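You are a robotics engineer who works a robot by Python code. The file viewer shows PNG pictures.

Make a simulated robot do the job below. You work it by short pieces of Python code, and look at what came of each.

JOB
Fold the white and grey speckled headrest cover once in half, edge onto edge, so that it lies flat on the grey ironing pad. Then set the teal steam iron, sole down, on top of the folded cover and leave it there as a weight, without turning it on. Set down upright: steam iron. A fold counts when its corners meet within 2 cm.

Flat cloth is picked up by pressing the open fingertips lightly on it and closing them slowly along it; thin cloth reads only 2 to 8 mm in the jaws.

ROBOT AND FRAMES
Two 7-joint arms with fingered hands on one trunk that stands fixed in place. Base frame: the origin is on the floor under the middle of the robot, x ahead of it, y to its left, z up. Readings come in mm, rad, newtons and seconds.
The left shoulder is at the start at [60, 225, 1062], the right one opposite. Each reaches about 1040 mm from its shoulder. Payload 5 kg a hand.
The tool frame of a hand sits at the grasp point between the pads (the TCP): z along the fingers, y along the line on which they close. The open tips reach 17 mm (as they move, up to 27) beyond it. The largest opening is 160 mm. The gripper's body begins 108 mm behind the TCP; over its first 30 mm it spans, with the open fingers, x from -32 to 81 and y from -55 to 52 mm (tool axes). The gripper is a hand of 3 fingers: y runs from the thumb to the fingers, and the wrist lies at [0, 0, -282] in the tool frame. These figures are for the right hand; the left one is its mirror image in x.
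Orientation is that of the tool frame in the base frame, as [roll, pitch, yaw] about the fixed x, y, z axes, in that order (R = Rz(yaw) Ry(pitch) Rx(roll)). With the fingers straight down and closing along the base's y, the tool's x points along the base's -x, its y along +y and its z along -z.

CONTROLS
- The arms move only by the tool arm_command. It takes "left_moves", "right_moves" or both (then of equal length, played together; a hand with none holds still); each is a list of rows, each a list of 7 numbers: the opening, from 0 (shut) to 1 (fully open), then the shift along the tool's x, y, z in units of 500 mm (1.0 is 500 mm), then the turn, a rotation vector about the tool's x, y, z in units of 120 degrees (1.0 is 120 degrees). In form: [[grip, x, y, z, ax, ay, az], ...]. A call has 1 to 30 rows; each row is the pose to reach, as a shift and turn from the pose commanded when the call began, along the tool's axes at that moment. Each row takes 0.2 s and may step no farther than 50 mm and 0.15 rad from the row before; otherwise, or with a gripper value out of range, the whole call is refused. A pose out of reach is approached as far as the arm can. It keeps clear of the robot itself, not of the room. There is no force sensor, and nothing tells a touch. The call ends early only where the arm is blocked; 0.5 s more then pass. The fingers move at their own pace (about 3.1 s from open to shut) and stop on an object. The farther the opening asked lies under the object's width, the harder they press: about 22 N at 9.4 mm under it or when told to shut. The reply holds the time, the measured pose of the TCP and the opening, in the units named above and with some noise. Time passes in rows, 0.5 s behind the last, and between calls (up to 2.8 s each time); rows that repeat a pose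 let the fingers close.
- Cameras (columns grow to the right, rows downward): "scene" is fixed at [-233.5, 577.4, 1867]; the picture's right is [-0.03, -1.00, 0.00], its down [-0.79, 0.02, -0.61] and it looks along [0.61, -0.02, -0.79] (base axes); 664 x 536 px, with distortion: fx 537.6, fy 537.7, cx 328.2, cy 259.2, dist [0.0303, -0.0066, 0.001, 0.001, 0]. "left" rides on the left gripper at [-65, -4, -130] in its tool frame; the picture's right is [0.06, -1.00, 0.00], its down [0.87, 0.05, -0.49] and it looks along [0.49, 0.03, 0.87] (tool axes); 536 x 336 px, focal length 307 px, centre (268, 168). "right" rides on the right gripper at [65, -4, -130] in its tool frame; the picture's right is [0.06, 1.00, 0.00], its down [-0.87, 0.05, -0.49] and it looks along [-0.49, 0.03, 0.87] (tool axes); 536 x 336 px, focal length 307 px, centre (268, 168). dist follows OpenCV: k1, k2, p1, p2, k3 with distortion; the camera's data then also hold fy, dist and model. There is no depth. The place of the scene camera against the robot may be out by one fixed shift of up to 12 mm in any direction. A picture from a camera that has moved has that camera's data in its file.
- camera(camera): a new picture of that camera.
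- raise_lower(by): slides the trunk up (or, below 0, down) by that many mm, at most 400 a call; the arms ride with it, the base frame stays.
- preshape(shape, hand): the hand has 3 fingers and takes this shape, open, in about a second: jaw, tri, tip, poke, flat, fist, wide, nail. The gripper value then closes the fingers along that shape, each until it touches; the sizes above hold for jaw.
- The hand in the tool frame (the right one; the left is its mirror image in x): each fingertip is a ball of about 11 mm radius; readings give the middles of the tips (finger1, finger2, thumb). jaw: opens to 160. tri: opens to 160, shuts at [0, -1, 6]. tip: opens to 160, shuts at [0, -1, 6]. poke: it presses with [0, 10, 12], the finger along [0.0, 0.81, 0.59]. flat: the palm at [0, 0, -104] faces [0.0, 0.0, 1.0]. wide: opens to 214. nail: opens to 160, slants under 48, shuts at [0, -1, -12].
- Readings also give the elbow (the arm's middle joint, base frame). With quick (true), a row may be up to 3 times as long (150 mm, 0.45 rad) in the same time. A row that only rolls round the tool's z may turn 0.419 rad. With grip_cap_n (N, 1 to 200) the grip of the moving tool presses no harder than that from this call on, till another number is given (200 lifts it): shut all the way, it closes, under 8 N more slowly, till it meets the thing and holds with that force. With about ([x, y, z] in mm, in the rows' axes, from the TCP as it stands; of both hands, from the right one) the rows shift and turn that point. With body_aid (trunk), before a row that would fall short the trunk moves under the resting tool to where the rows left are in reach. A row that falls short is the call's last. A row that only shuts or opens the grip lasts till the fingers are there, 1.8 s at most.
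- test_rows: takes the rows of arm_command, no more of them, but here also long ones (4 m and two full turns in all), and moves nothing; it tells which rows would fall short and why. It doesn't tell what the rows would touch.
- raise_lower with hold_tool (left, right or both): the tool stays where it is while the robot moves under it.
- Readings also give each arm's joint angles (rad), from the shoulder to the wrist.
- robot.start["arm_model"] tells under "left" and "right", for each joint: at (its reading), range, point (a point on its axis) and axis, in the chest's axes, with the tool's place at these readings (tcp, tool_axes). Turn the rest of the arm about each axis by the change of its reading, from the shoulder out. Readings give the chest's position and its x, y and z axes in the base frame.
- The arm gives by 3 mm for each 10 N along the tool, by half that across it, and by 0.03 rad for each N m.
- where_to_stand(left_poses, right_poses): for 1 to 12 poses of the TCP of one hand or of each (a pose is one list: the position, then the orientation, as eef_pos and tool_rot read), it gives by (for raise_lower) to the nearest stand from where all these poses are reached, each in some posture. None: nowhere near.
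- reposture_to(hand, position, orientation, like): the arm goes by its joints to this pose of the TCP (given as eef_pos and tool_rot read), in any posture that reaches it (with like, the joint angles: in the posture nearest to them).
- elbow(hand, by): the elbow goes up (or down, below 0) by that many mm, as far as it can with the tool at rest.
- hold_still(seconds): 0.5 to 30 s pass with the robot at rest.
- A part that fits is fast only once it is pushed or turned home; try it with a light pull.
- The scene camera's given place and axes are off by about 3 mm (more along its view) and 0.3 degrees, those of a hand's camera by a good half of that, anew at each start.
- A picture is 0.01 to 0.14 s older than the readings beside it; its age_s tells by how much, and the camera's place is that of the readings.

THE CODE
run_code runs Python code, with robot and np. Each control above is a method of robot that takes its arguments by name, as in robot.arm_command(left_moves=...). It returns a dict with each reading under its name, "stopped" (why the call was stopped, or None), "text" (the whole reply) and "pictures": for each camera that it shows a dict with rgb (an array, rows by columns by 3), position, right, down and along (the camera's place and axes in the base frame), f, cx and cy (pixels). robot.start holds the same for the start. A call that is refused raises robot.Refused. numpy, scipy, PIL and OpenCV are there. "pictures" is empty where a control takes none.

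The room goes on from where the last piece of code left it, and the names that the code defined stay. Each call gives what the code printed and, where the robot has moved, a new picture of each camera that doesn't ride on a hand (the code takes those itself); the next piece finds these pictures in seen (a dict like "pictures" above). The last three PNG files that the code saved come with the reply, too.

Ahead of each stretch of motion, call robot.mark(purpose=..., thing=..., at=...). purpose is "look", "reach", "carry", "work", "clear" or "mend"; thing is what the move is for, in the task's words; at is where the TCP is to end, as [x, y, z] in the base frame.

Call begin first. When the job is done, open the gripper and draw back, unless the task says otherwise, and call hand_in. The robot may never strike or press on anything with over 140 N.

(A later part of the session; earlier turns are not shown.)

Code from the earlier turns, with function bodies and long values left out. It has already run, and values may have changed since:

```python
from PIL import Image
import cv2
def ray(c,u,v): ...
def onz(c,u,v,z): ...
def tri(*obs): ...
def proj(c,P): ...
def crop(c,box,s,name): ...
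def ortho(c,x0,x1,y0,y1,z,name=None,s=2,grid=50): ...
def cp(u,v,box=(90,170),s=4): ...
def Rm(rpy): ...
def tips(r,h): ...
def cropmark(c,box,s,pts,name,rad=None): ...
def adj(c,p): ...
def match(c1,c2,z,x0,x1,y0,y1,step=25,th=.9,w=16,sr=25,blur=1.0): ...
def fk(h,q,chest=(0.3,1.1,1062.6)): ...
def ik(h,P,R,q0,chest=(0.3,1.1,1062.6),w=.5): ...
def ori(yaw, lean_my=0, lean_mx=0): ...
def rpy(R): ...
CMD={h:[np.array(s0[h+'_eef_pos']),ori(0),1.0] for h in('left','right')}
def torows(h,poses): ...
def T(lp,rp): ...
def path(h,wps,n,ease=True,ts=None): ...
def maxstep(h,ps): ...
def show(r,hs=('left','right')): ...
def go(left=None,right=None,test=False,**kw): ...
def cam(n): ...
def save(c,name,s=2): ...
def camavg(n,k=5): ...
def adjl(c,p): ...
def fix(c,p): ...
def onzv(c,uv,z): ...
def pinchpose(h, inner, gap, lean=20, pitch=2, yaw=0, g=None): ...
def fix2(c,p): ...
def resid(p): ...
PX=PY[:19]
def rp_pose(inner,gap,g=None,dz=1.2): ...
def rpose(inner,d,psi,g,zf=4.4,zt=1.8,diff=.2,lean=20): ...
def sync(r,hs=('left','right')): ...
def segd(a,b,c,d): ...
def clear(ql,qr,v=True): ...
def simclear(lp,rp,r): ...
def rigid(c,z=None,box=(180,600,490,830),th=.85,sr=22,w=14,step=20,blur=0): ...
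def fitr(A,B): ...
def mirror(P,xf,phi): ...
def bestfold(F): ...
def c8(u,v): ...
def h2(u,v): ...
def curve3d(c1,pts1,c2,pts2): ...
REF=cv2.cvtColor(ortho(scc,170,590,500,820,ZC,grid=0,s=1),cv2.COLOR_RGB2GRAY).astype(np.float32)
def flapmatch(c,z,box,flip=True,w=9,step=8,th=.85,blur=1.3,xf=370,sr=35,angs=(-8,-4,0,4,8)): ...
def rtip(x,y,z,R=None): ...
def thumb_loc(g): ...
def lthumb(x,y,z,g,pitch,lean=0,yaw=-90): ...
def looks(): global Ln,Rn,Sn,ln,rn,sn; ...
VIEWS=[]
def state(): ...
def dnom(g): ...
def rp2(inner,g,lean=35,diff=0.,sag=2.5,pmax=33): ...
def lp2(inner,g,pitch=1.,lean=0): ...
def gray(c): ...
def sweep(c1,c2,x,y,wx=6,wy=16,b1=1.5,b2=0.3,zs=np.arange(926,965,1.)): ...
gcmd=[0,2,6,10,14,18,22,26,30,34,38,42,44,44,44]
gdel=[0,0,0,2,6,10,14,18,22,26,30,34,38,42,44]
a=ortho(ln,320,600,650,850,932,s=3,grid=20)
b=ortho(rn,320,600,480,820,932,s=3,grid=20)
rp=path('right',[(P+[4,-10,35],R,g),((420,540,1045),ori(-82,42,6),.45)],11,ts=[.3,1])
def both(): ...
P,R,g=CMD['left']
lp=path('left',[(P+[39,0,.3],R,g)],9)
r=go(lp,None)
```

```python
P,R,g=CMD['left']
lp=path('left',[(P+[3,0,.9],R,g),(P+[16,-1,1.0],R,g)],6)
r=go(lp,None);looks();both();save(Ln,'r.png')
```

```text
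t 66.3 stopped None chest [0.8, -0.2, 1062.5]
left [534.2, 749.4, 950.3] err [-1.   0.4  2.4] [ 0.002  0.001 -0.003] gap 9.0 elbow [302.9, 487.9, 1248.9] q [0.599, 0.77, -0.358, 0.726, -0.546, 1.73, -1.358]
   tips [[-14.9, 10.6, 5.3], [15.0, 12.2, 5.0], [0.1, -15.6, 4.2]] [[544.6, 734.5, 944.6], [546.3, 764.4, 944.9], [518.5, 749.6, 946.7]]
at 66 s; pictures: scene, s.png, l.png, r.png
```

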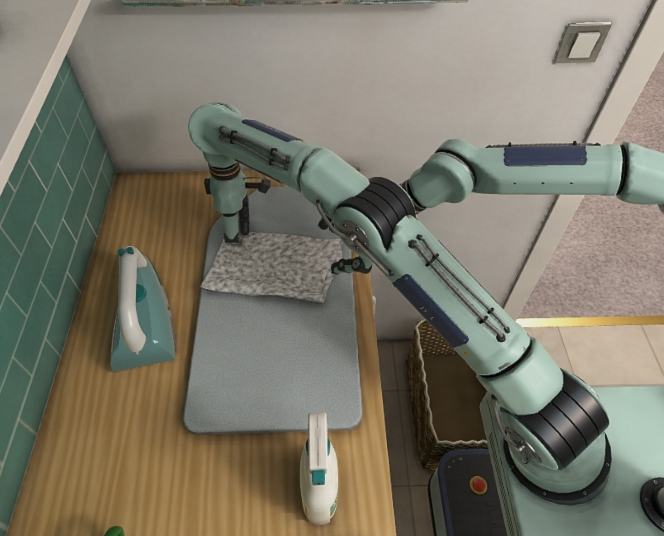

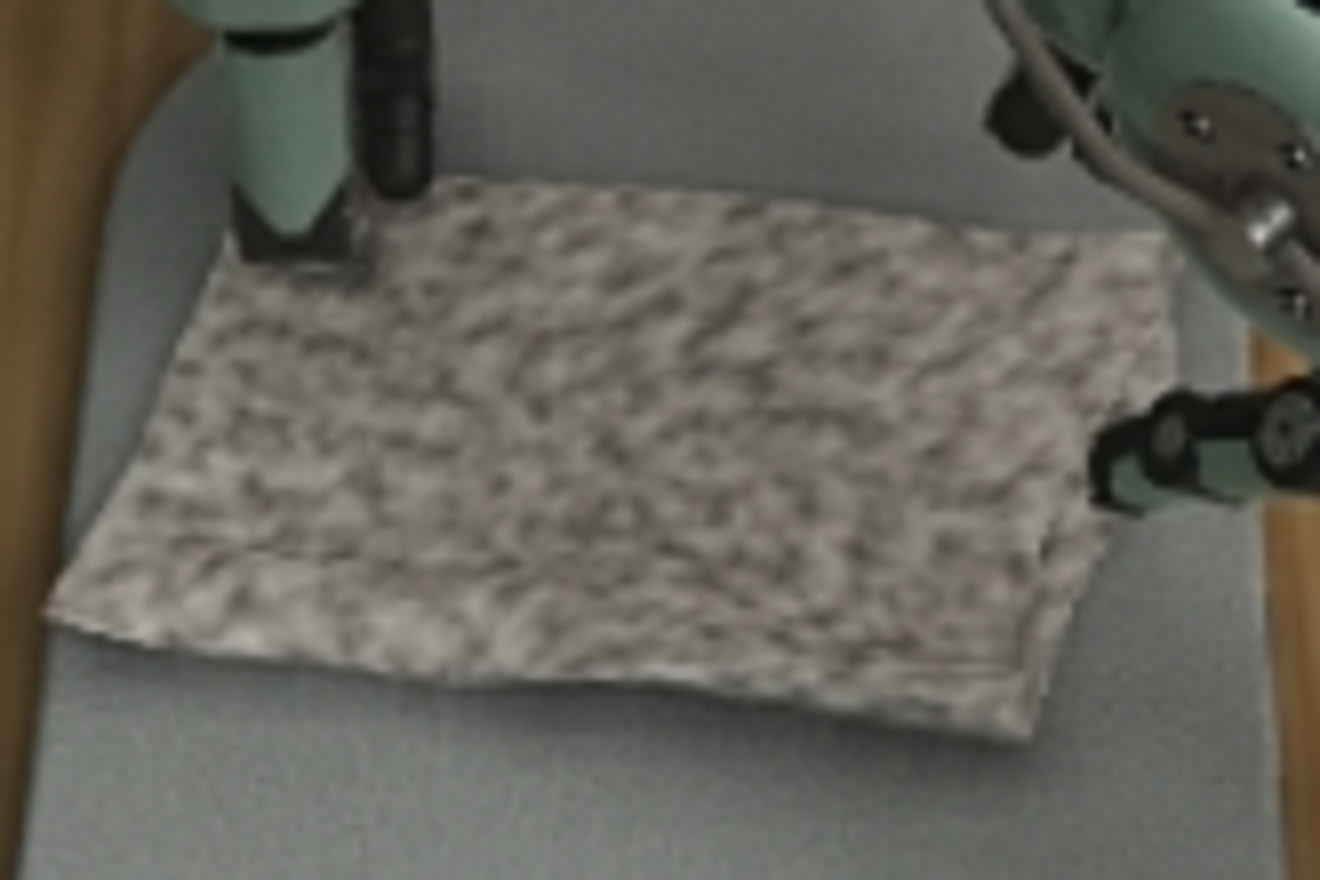

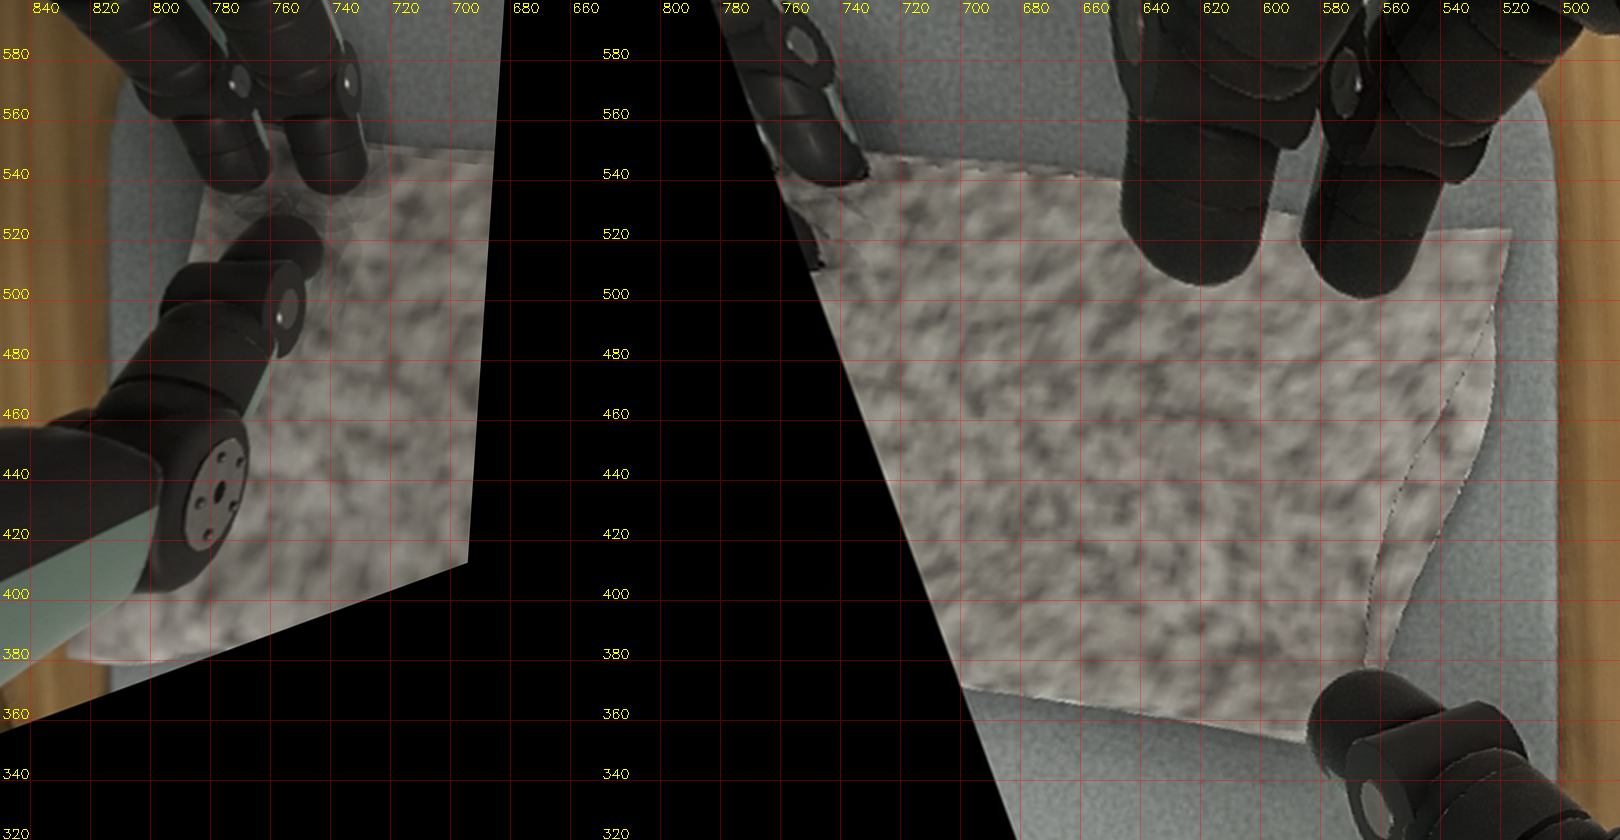

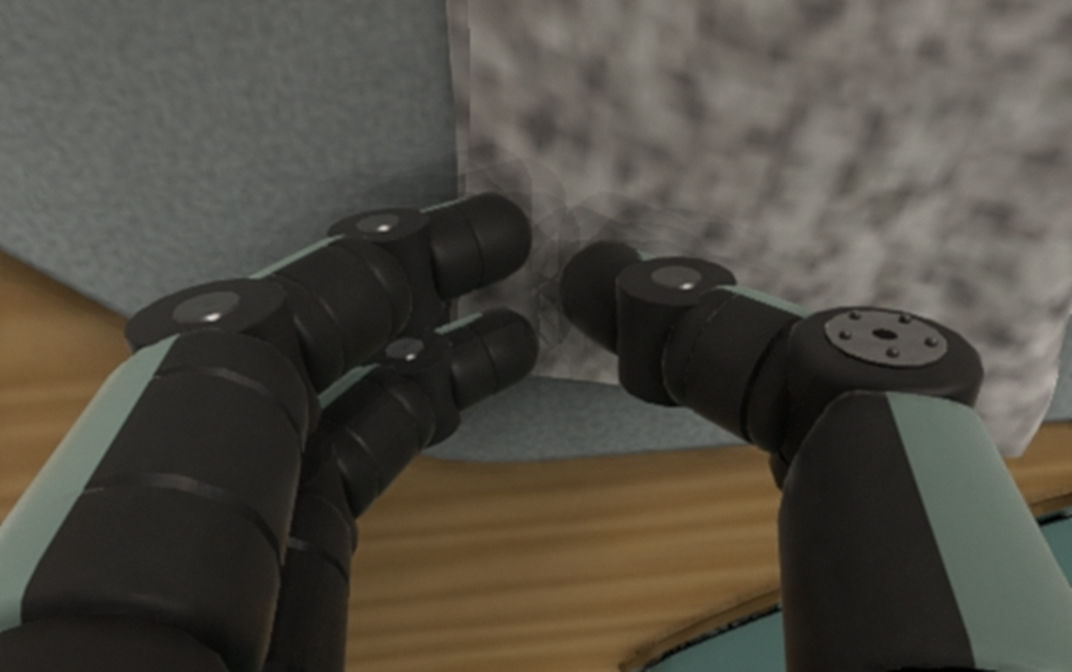

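```python
def edgepts(c,xs,y0,y1,z=930.5):
    im=ortho(c,300,600,480,820,z,s=2,grid=0).astype(float);out=[]
    for x in xs:
        row=im[int((600-x)*2)-1:int((600-x)*2)+2].mean(0);w=row[:,0]-row[:,2];w=np.convolve(w,np.ones(3)/3,'same')
        ys=820-np.arange(len(w))/2;m=(ys>y0)&(ys<y1);k=np.where(m&(w>4))[0]
        out.append((x,float(ys[k.max()]) if len(k) else None))
    return out
ims=[ortho(fix(VIEWS[i][2],PX),400,550,500,580,930.5,s=5,grid=20) for i in(-7,-3,-2,-1)]
Image.fromarray(np.hstack(ims)).save('a.png')
B=cv2.cvtColor(ortho(rn,170,590,500,820,930.3,grid=0,s=1),cv2.COLOR_RGB2GRAY).astype(np.float32);B=cv2.GaussianBlur(B,(0,0),1.1)
for (x,y) in[(460,530),(450,533),(440,537),(430,542)]:
    best=(0,)
    for a in range(-20,21,4):
        Mx=cv2.getRotationMatrix2D((820-y,590-x),a,1);Mx[:,2]+=[4-(820-y),12-(590-x)]
        t=cv2.warpAffine(B,Mx,(9,25));res=cv2.matchTemplate(REF[590-550:590-420,820-560:820-512],t,cv2.TM_CCOEFF_NORMED);_,m,_,(j,i)=cv2.minMaxLoc(res)
        if m>best[0]:best=(round(m,2),550-i-12,560-j-4,a)
    print(x,y,best,'FR x',548.6+x-best[1])
```

```text
460 530 (0.95, 511, 522, 12) FR x 497.6
450 533 (0.98, 501, 523, 12) FR x 497.6
440 537 (0.97, 490, 525, 12) FR x 498.6
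430 542 (0.97, 480, 528, 12) FR x 498.6
at 66 s; pictures: a.png
```

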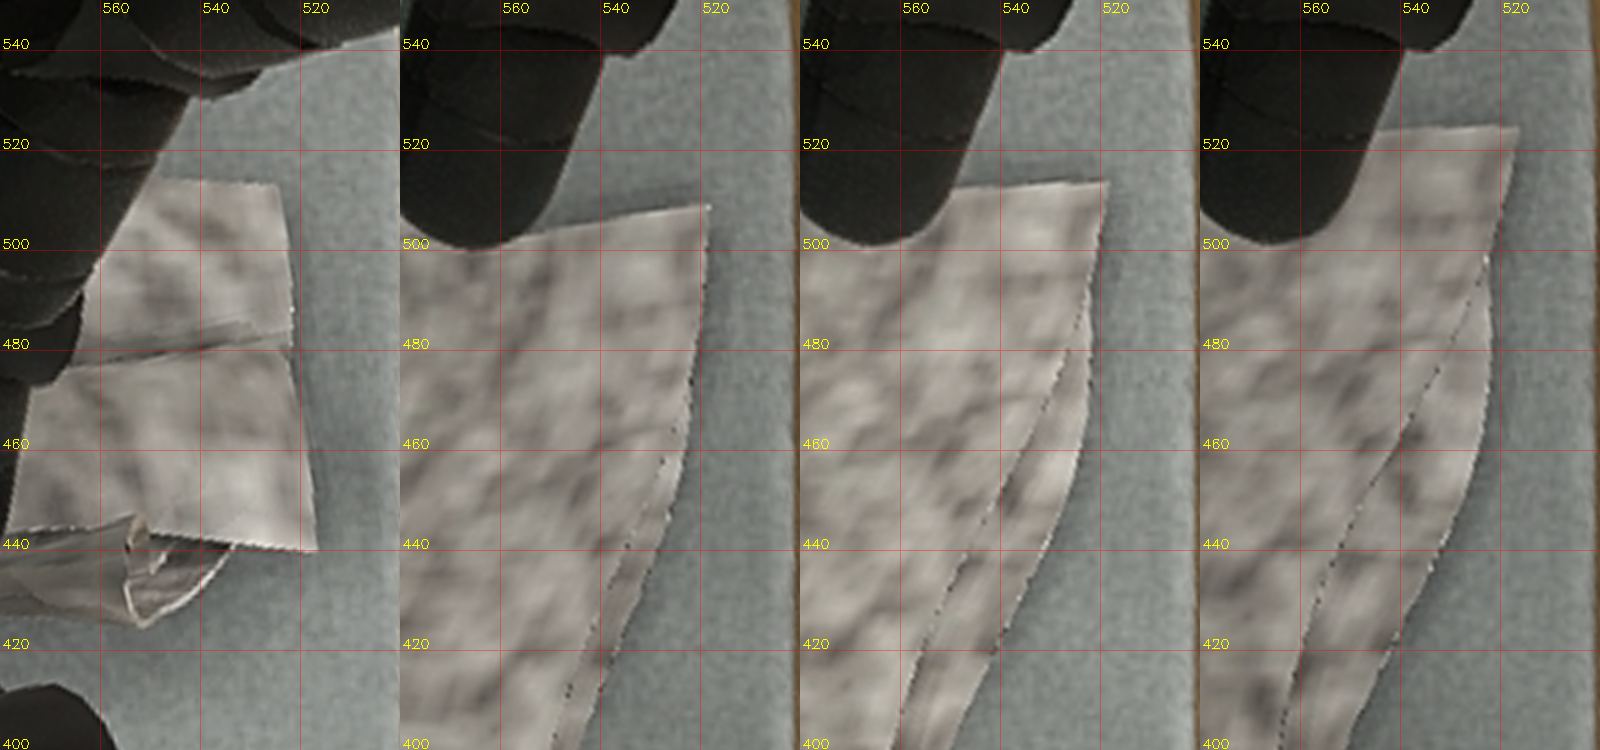

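```python
G=70
def rt(x,y,z): return rp2((x,y,z),G,lean=35,diff=7,sag=2.5)[:2]+(CMD['right'][2],)
rp=path('right',[rt(408,574,975),rt(404,580,943)],8)
simclear([tuple(CMD['left'])]*8,rp,r)
robot.mark(purpose='work',thing='headrest cover, even up the right corners',at=[float(x) for x in rp[-1][0]])
r=go(None,rp)
```

```text
151 0 0 | 138 0 0 | 124 0 0 | 112 0 0 | 105 0 0 | 103 0 0 | 105 0 0 | 108 0 0 | 
t 67.8 stopped None chest [0.5, -0.3, 1062.6]
right [367.2, 571.3, 1001.6] err [  9.9 -11.3  43.9] [ 0.019 -0.028 -0.006] gap 70.3 elbow [274.7, 63.3, 1245.6] q [-0.953, 1.302, 0.454, 0.827, -0.63, 0.97, 0.853]
   tips [[14.8, 46.5, 7.1], [-15.1, 45.5, 7.5], [-0.2, -46.9, 4.7]] [[411.0, 593.1, 1007.4], [414.2, 569.3, 989.5], [320.7, 568.1, 994.8]]
t: 67.8
left_eef_pos: [533.7, 749.6, 950.7]
left_tool_rot: [-3.106, -0.002, 1.57]
left_finger_gap: 8.7
left_shape: jaw
left_fingertips: [[-14.9, 13.1, 4.9], [14.8, 15.3, 6.3], [0.3, -17.0, 5.0]]
left_joint angles: [0.599, 0.768, -0.358, 0.728, -0.546, 1.728, -1.358]
left_elbow: [303.1, 487.5, 1245.9]
right_eef_pos: [367.2, 571.3, 1001.6]
right_tool_rot: [3.065, -0.627, 1.741]
right_finger_gap: 70.3
right_shape: jaw
right_fingertips: [[14.8, 46.5, 7.1], [-15.1, 45.5, 7.5], [-0.2, -46.9, 4.7]]
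right_joint angles: [-0.953, 1.302, 0.454, 0.827, -0.63, 0.97, 0.853]
right_elbow: [274.7, 63.3, 1245.6]
right hand out of reach, approached as far as the arm can: row 5 (row 5: the arm would meet the other arm; short by 8.0 mm and 0.017 rad)
right joints allow a turn about the tool's z of: [2.793, -4.014]
trunk travel left (down, up): [-450.0, 140.0]
chest position: [0.5, -0.3, 1062.6]
chest axes: [[1.0, 0.0001, 0.0003], [-0.0001, 1.0, -0.0001], [-0.0003, 0.0001, 1.0]]
at 68 s; pictures: scene
```

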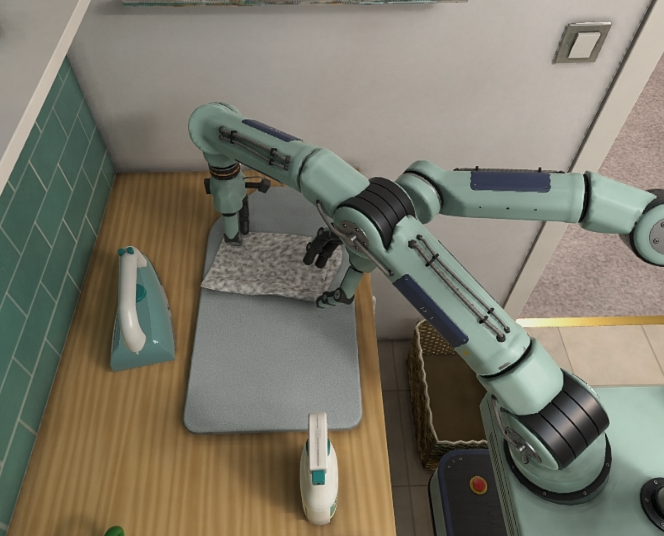

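```python
sync(r,['right']);CMD['right'][0]+=[0,1,2.5]
RR=ori(-80,38,-8);G=24;f2b=np.array([-15,19,5.])
def rt(x,y,z): return (np.array([x,y,z+2.5])-RR@f2b,RR,G/160)
rp=path('right',[rt(412,574,975),rt(404,580,957)],6)
rp2_=[rt(404,580,943),rt(382,575,943)]
simclear([tuple(CMD['left'])]*8,rp+rp2_,r);go(None,rp+rp2_,test=True)
```

```text
118 0 0 | 131 0 0 | 142 0 0 | 147 0 0 | 145 0 0 | 143 0 0 | 149 0 0 | 135 0 0 | 
right [22.561  0.033]
every row is in reach
right fingertips at the last pose, as now bent (base frame): [[406.0, 601.0, 959.0], [409.0, 578.0, 941.0], [315.0, 575.0, 954.0]]
at 68 s; pictures: scene
```

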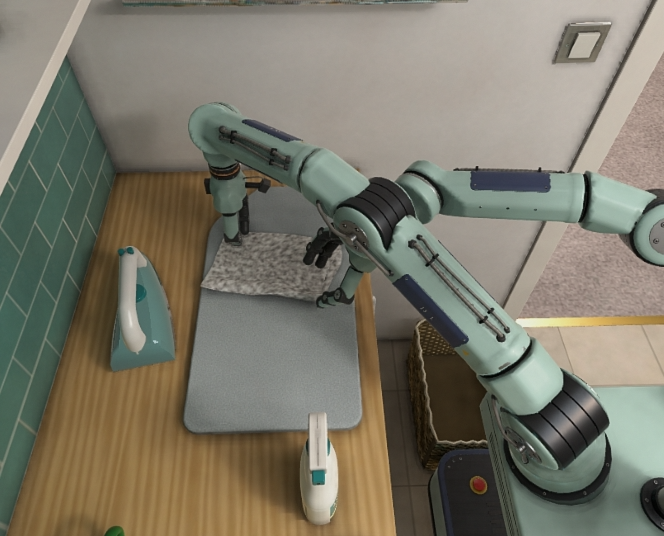

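```python
RR=ori(-82,40,-16);f2b=np.array([-15.1,45.5,7.5]);gR=CMD['right'][2]
def rt(x,y,z): return (np.array([x,y,z+2.5])-RR@f2b,RR,gR)
rp=path('right',[rt(412,574,978),rt(404,580,957)],6)
rp2_=[rt(404,580,943),rt(382,575,943)]
simclear([tuple(CMD['left'])]*8,rp+rp2_,r)
t=robot.test_rows(right_moves=torows('right',rp+rp2_))['text'];print(t)
if t.startswith('every'):
    r=go(None,rp);print(clear(r['left_joint angles'],r['right_joint angles']));looks();both()
```

```text
116 0 0 | 128 0 0 | 141 0 0 | 153 0 0 | 158 0 0 | 156 0 0 | 161 0 0 | 146 0 0 | 
every row is in reach
right fingertips at the last pose, as now bent (base frame): [[384.0, 596.0, 963.0], [383.0, 573.0, 943.0], [293.0, 573.0, 972.0]]
t 69.5 stopped None chest [0.6, -0.5, 1062.5]
right [361.4, 580.5, 979.2] err [-0.4 -1.3 -4.1] [-0.003 -0.003 -0.001] gap 70.3 elbow [304.4, 64.2, 1204.2] q [-0.864, 1.41, 0.572, 0.742, -0.501, 1.009, 0.787]
   tips [[14.8, 46.5, 7.1], [-15.1, 45.5, 7.5], [-0.2, -46.9, 4.7]] [[406.0, 601.2, 975.0], [403.7, 578.6, 955.5], [314.6, 578.4, 984.2]]
((156, array([ 317.,  502., 1247.]), array([ 421.,  401., 1188.])), 'fore', 'fore')
at 69 s; pictures: scene, r.png, s.png, l.png
```

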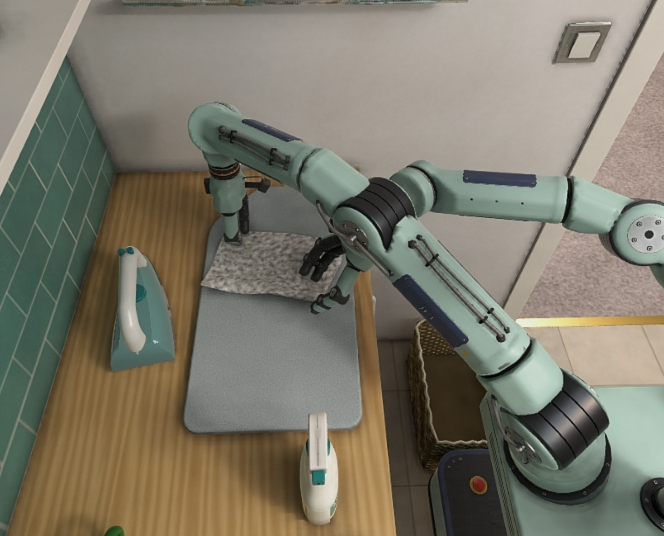

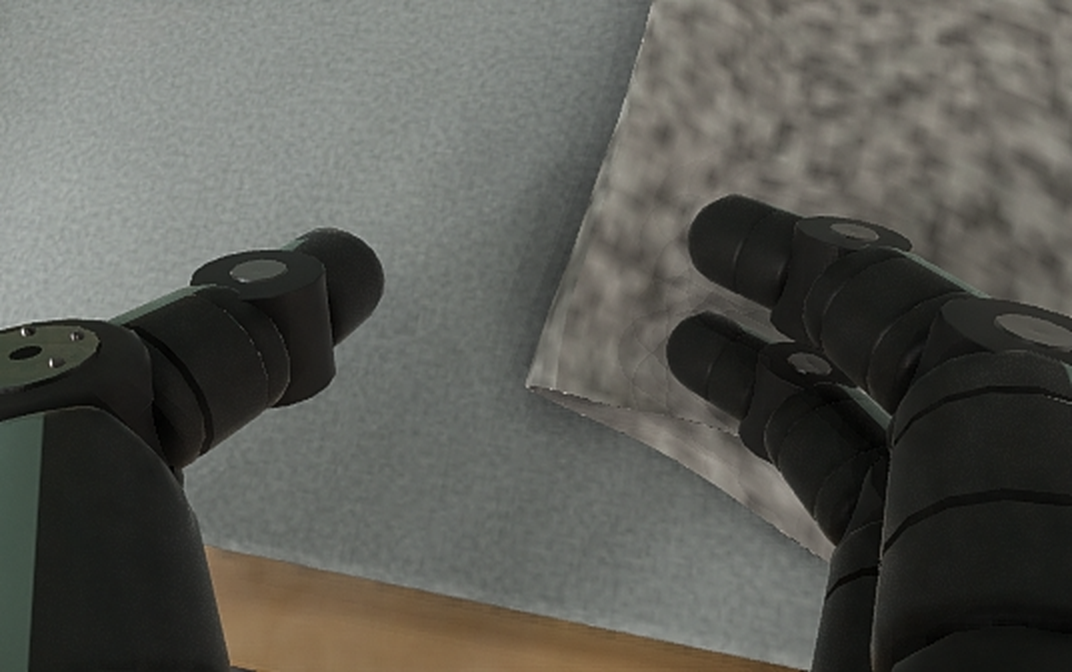

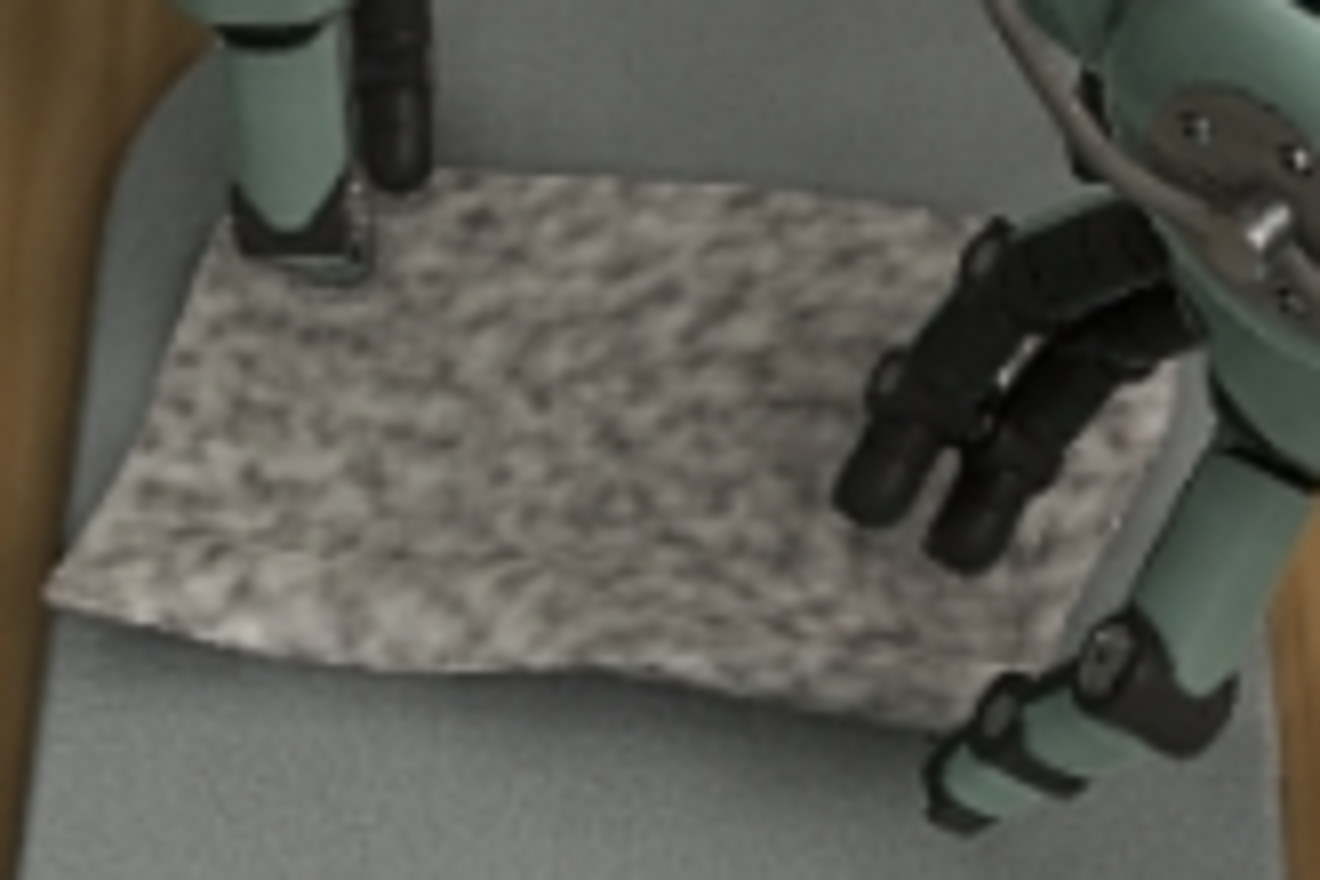

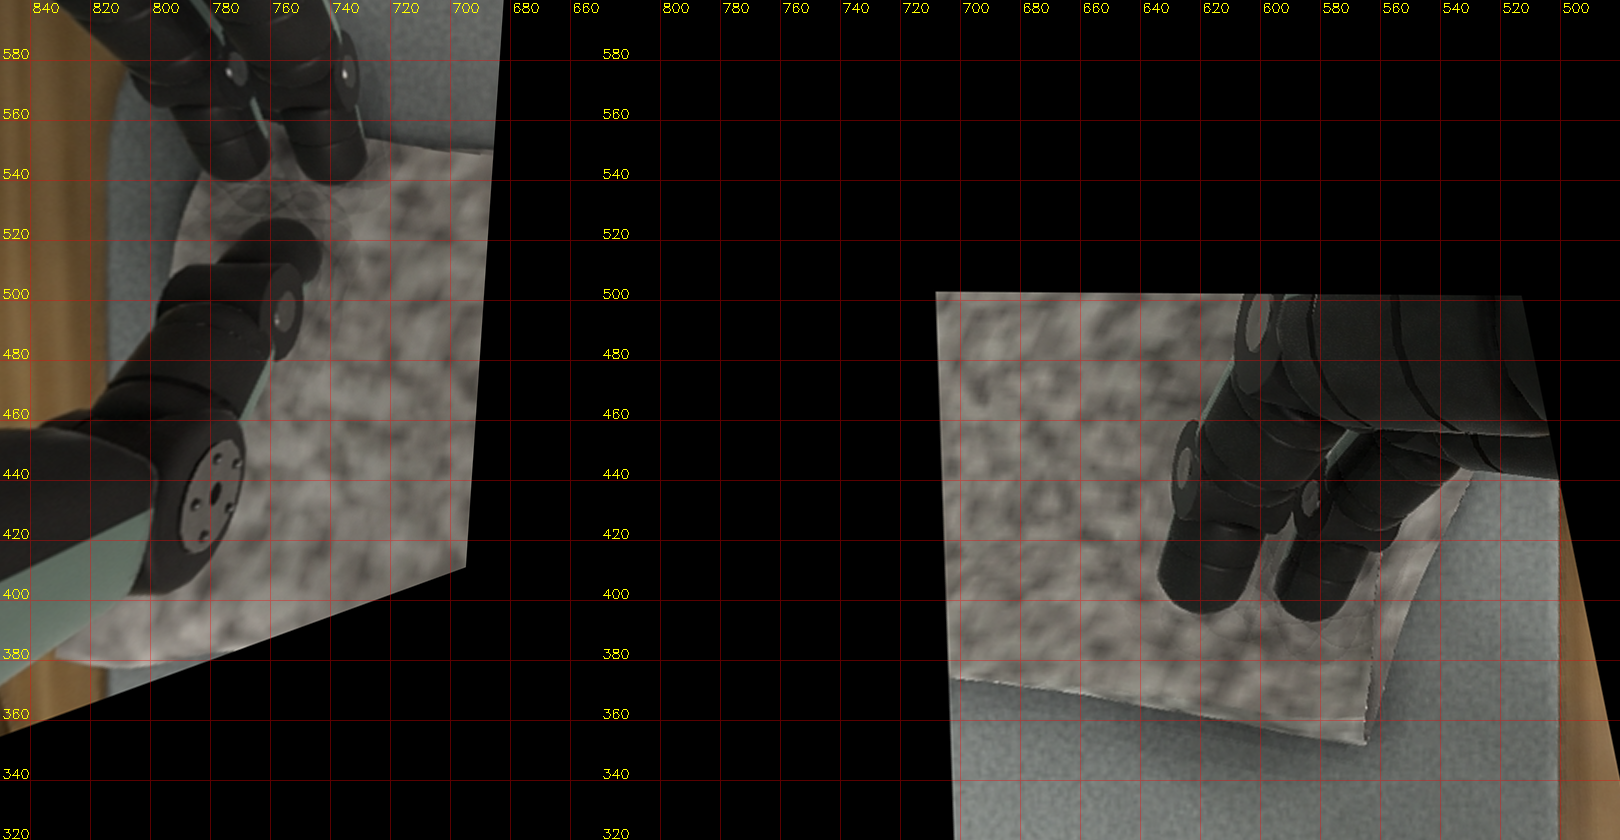

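```python
rp=path('right',[rt(404,580,944.3)],3)+[rt(404-23*s,580-4*s,944.3) for s in(.08,.22,.4,.58,.76,.9,1)]
t=robot.test_rows(right_moves=torows('right',rp))['text'];print(t)
if t.startswith('every'):
    robot.mark(purpose='work',thing='headrest cover, even up the right corners',at=[float(x) for x in rp[-1][0]])
    r=go(None,rp);print(clear(r['left_joint angles'],r['right_joint angles']));looks();both()
```

```text
every row is in reach
right fingertips at the last pose, as now bent (base frame): [[383.0, 596.0, 964.0], [382.0, 574.0, 944.0], [292.0, 573.0, 973.0]]
t 71.7 stopped None chest [-0.1, -0.2, 1063.2]
right [337.3, 575.8, 968.8] err [-1.5 -2.  -1.8] [-0.004 -0.005  0.002] gap 70.9 elbow [311.5, 51.5, 1214.5] q [-0.838, 1.37, 0.606, 0.895, -0.536, 0.892, 0.89]
   tips [[14.8, 46.5, 7.1], [-15.1, 45.5, 7.5], [-0.2, -46.9, 4.7]] [[381.8, 596.6, 964.6], [379.6, 574.0, 945.2], [290.5, 573.6, 973.7]]
((144, array([ 284.,  466., 1232.]), array([ 397.,  396., 1179.])), 'up', 'fore')
at 72 s; pictures: scene, r.png, s.png, l.png
```

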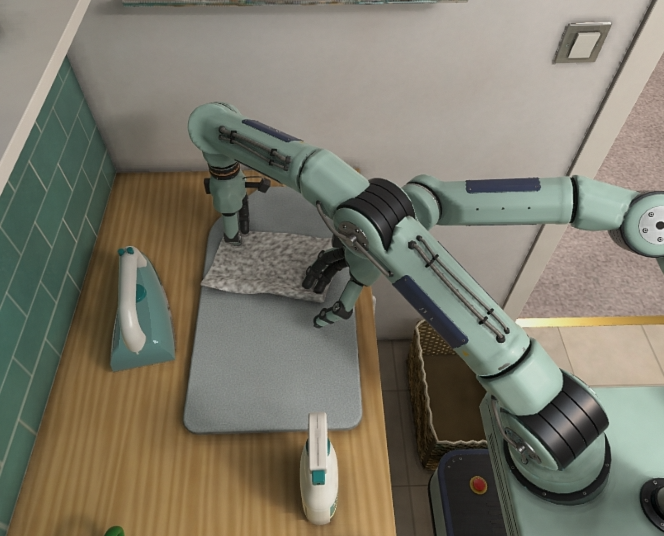

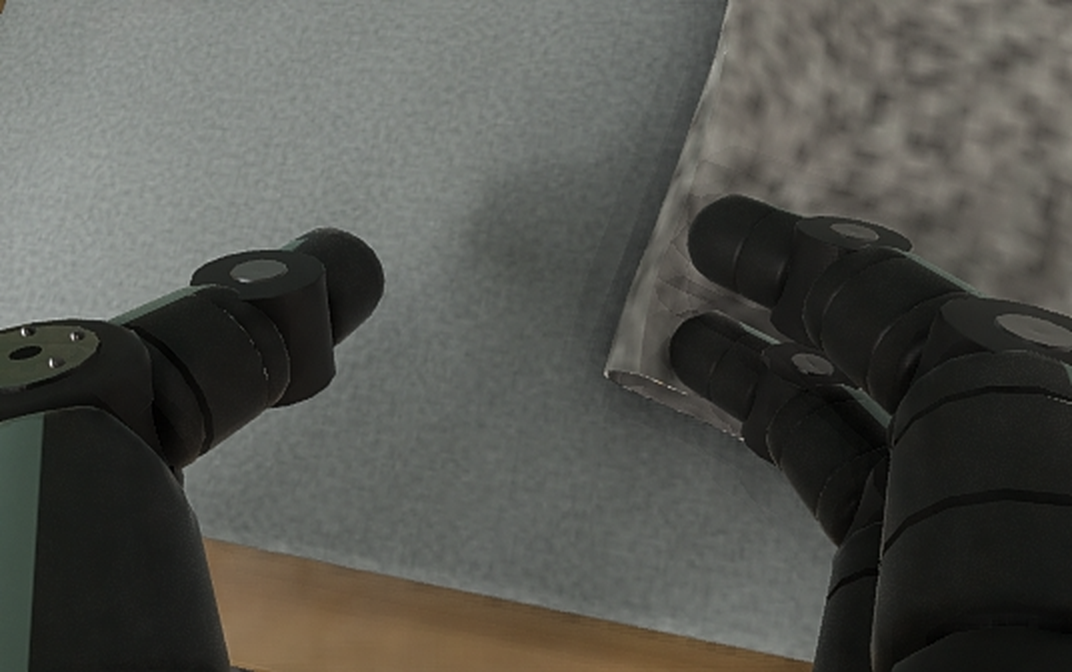

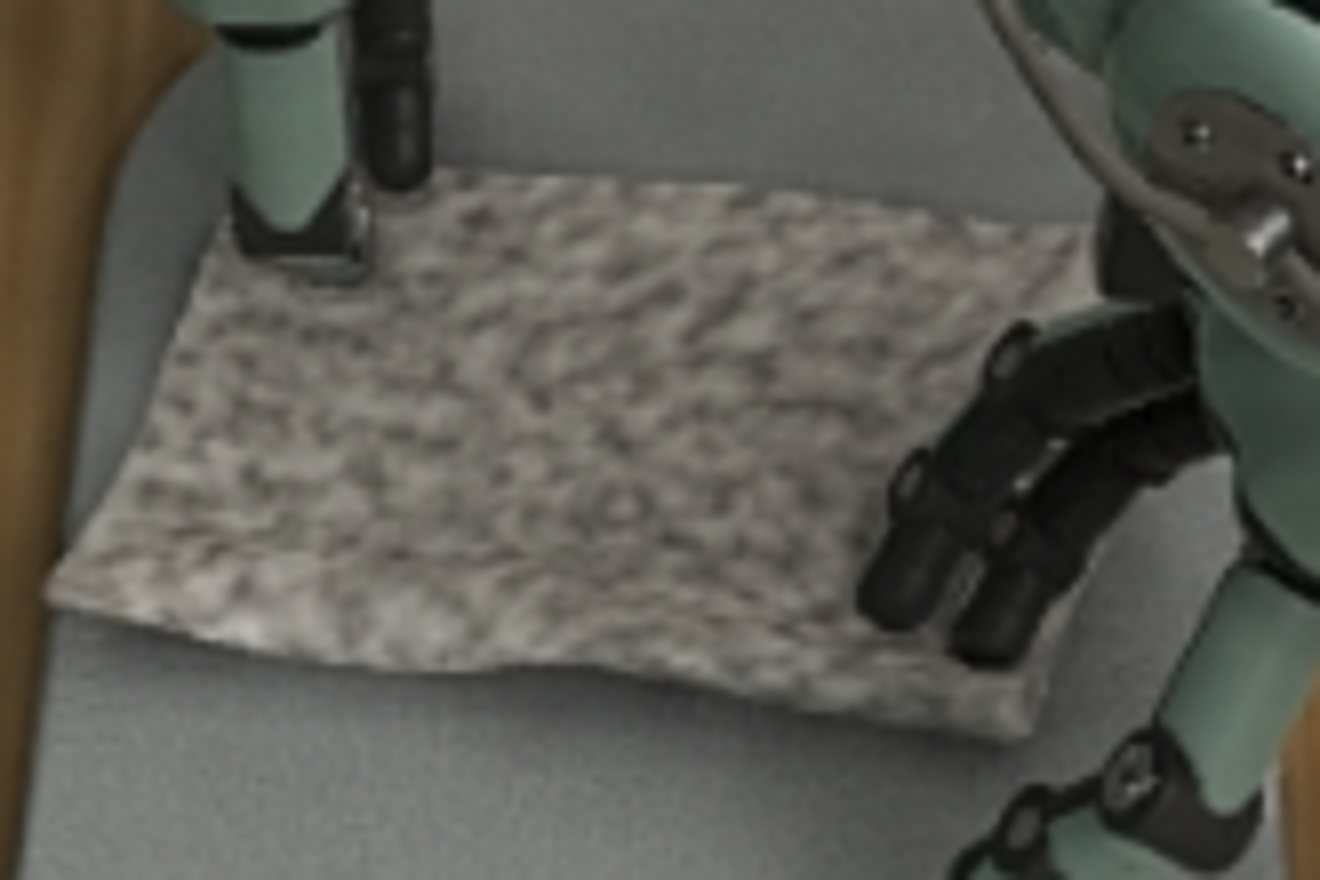

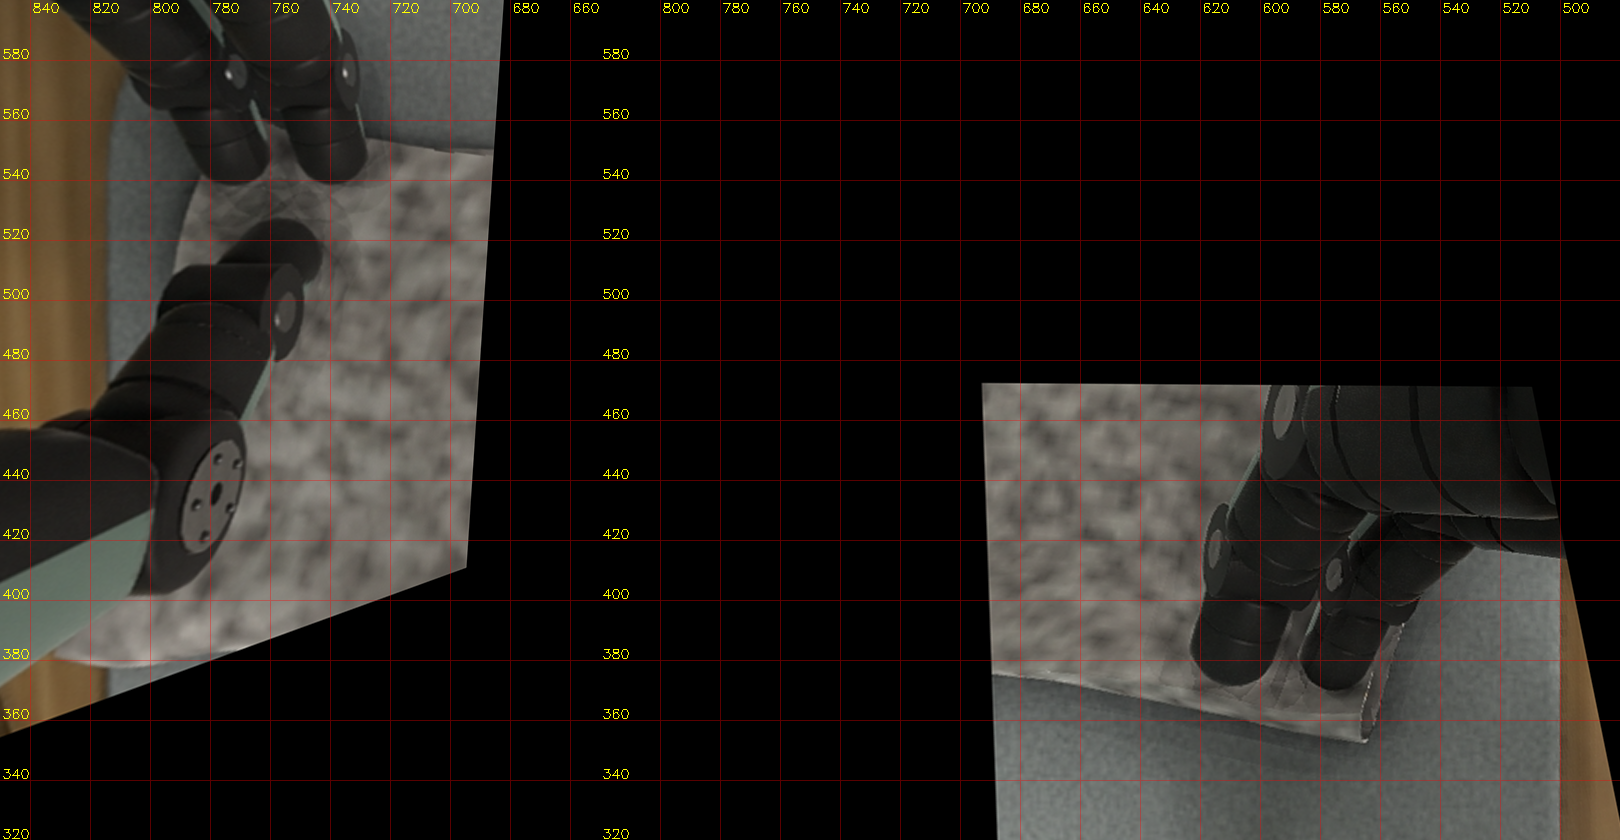

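```python
robot.mark(purpose='mend',thing='headrest cover, even up the right corners',at=[float(x) for x in rt(410,581,941.3)[0]])
rp=path('right',[rt(392,578,948),rt(410,581,947),rt(410,581,941.3)],6)
r=go(None,rp)
```

```text
t 73.3 stopped None chest [-0.1, -0.3, 1063.3]
right [367.3, 580.2, 966.7] err [-0.5 -2.6 -0.9] [ 0.002 -0.008 -0.001] gap 70.4 elbow [309.5, 66.8, 1190.2] q [-0.846, 1.436, 0.606, 0.731, -0.543, 1.002, 0.787]
   tips [[14.8, 46.5, 7.1], [-15.1, 45.5, 7.5], [-0.2, -46.9, 4.7]] [[411.9, 600.9, 962.8], [409.7, 578.4, 943.2], [320.5, 578.1, 971.5]]
at 73 s; pictures: scene
```

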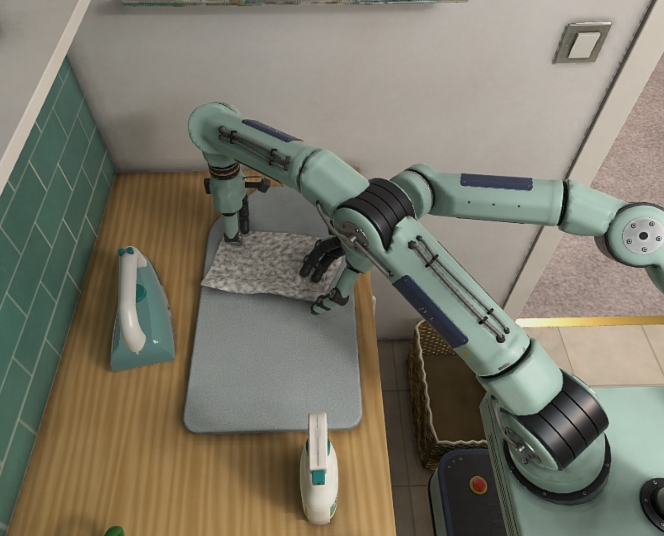

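```python
rp=[rt(410-23*s,581-4*s,940.6) for s in(.05,.2,.38,.56,.74,.9,1)]
robot.mark(purpose='work',thing='headrest cover, even up the right corners',at=[float(x) for x in rp[-1][0]])
r=go(None,rp);print(clear(r['left_joint angles'],r['right_joint angles']));looks()
def shift(c1,c2,box,z=931.5,**k):
    for u1,u2 in match(c1,c2,z,*box,**k):
        p=onz(c1,*u1,z);q=onz(c2,*u2,z);print(p[:2].round(),(q-p)[:2].round(1),end=' | ')
    print()
shift(fix(VIEWS[-2][0],PX),sn,(370,570,520,800),step=28,th=.8,sr=26,w=12,blur=0)
```

```text
t 75.1 stopped None chest [0.1, -0.3, 1063.2]
right [345.4, 576.7, 966.7] err [ 0.6 -2.1 -0.2] [ 0.001 -0.018  0.001] gap 71.2 elbow [306.2, 50.3, 1210.8] q [-0.84, 1.381, 0.595, 0.873, -0.529, 0.895, 0.867]
   tips [[14.8, 46.5, 7.1], [-15.1, 46.5, 7.2], [-0.3, -47.9, 5.1]] [[390.0, 597.5, 963.2], [389.1, 574.9, 943.6], [297.5, 574.6, 970.9]]
((149, array([ 284.,  466., 1232.]), array([ 403.,  396., 1175.])), 'up', 'fore')
[535. 706.] [-3.2 -0.1] | [503. 763.] [ 1.2 -1.4] | [502. 736.] [ 1.6 -2.2] | [505. 708.] [-1.1 -2.2] | [511. 678.] [-7.1 -0.1] | [517. 648.] [-13.    2.2] | [523. 617.] [-19.1   5.3] | [525. 588.] [-20.7   5.9] | [473. 765.] [ 2.8 -3.2] | [474. 738.] [ 2.1 -4.1] | [475. 711.] [ 1.1 -4.7] | [478. 683.] [-2.  -4.5] | [486. 651.] [-10.   -1.1] | [492. 620.] [-15.8   1.8] | [446. 766.] [ 2.5 -4.2] | [444. 739.] [ 4.4 -5.2] | [445. 713.] [ 2.7 -6.7] | [448. 685.] [ 0.2 -6.5] | [461. 623.] [-13.3  -0.8] | [417. 766.] [ 2.6 -3.7] | [423. 657.] [-2.6 -7. ] |
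at 75 s; pictures: scene, r.png, l.png, s.png
```

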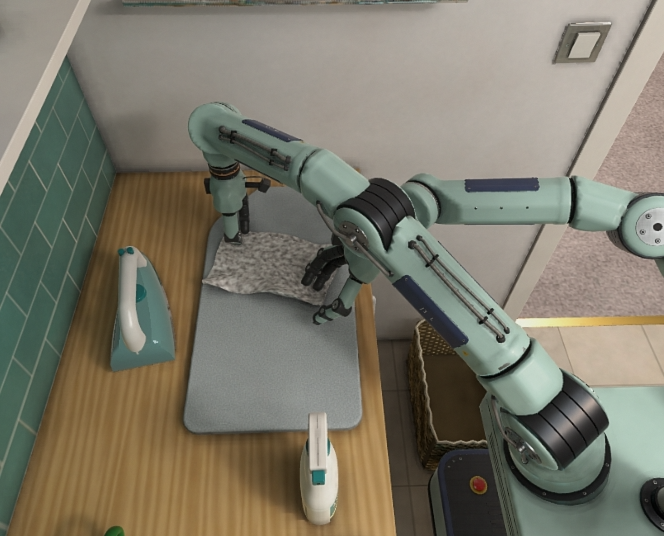

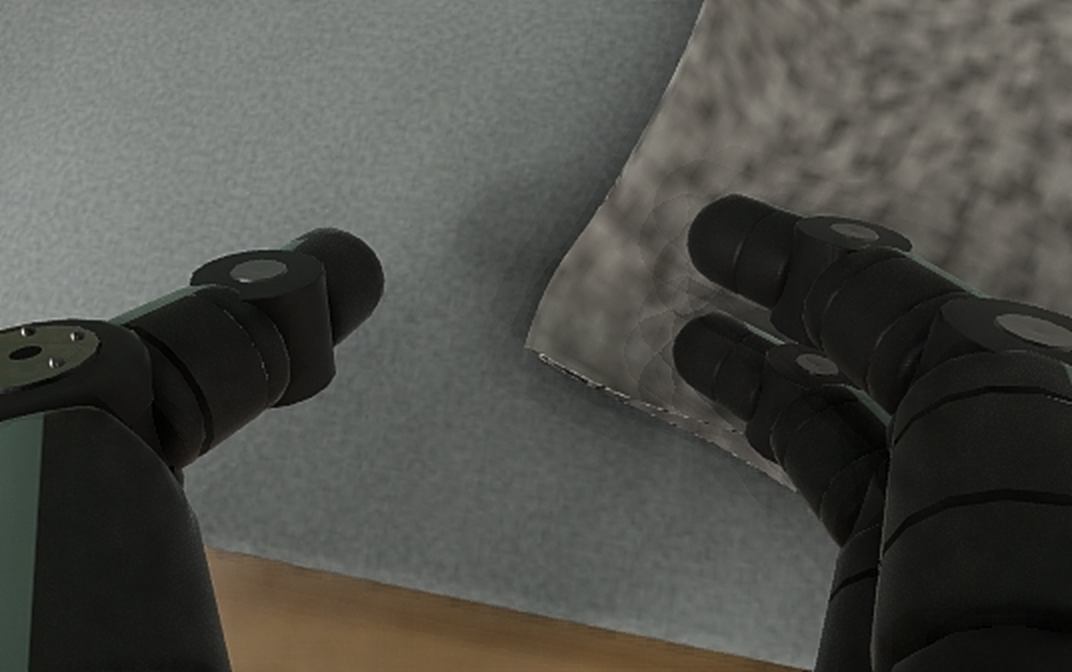

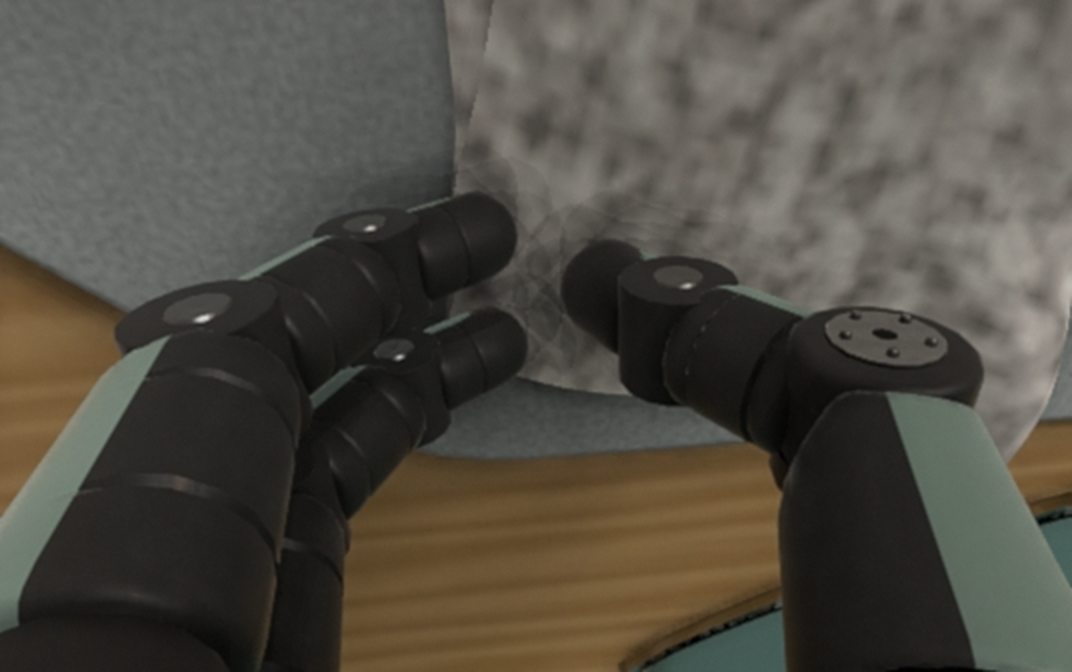

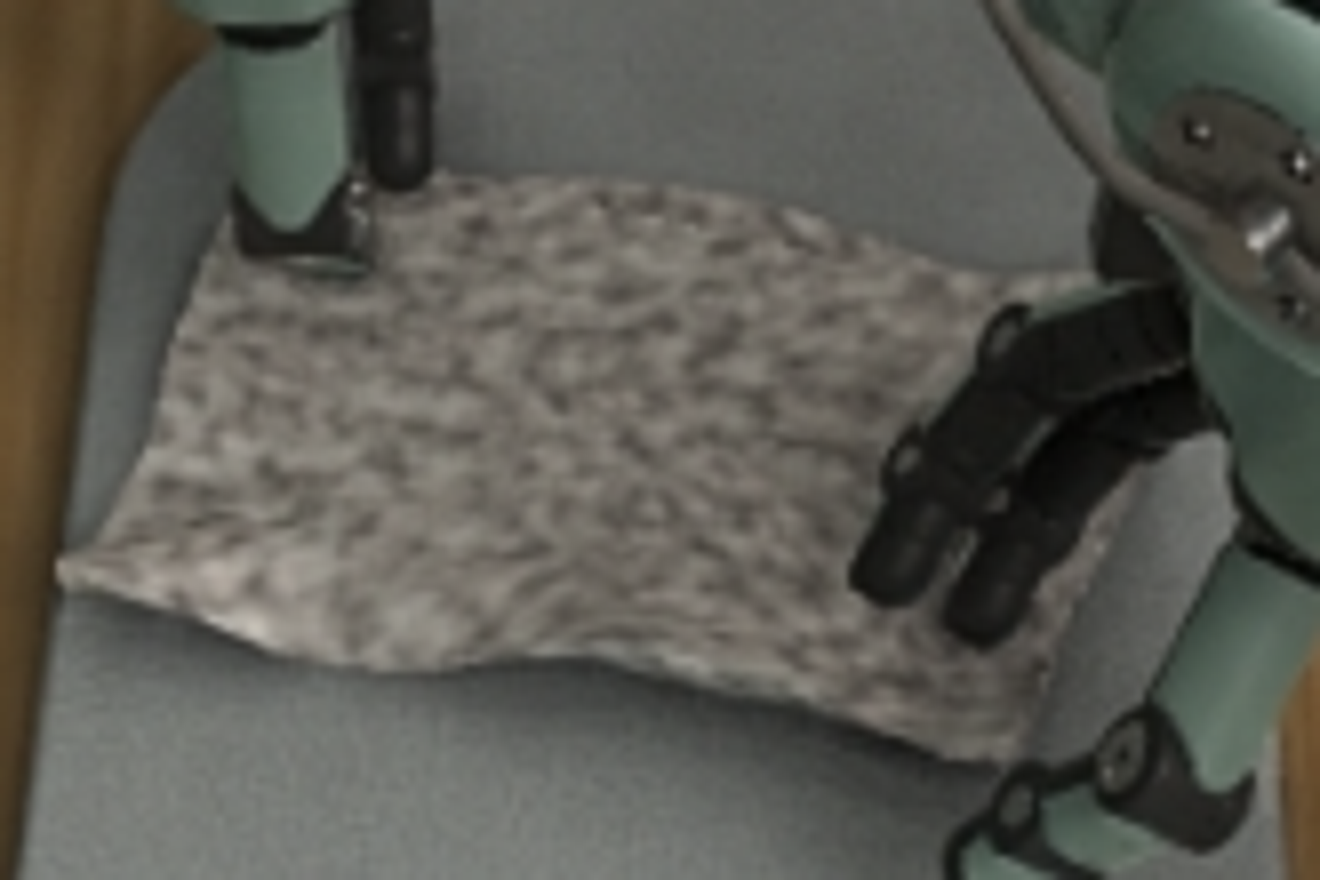

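```python
P,R,g=CMD['left'];lp=path('left',[(P+[0,0,22],R,g),((500,765,1050),ori(-84,6,4),.5)],9,ts=[.25,1])
P,R,g=CMD['right'];rp=path('right',[(P+[4,-3,25],R,g),((430,515,1050),ori(-80,42,-4),.6)],9,ts=[.25,1])
simclear(lp,rp,r)
t=robot.test_rows(left_moves=torows('left',lp),right_moves=torows('right',rp))['text'];print(t)
```

```text
148 0 0 | 146 0 0 | 147 0 0 | 153 0 0 | 167 0 0 | 185 0 0 | 207 0 0 | 227 0 0 | 245 0 0 | 
every row is in reach
left fingertips at the last pose, as now bent (base frame): [[516.0, 752.0, 1044.0], [513.0, 782.0, 1047.0], [483.0, 764.0, 1045.0]]
right fingertips at the last pose, as now bent (base frame): [[473.0, 535.0, 1055.0], [478.0, 513.0, 1035.0], [382.0, 510.0, 1041.0]]
at 75 s; pictures: scene
```

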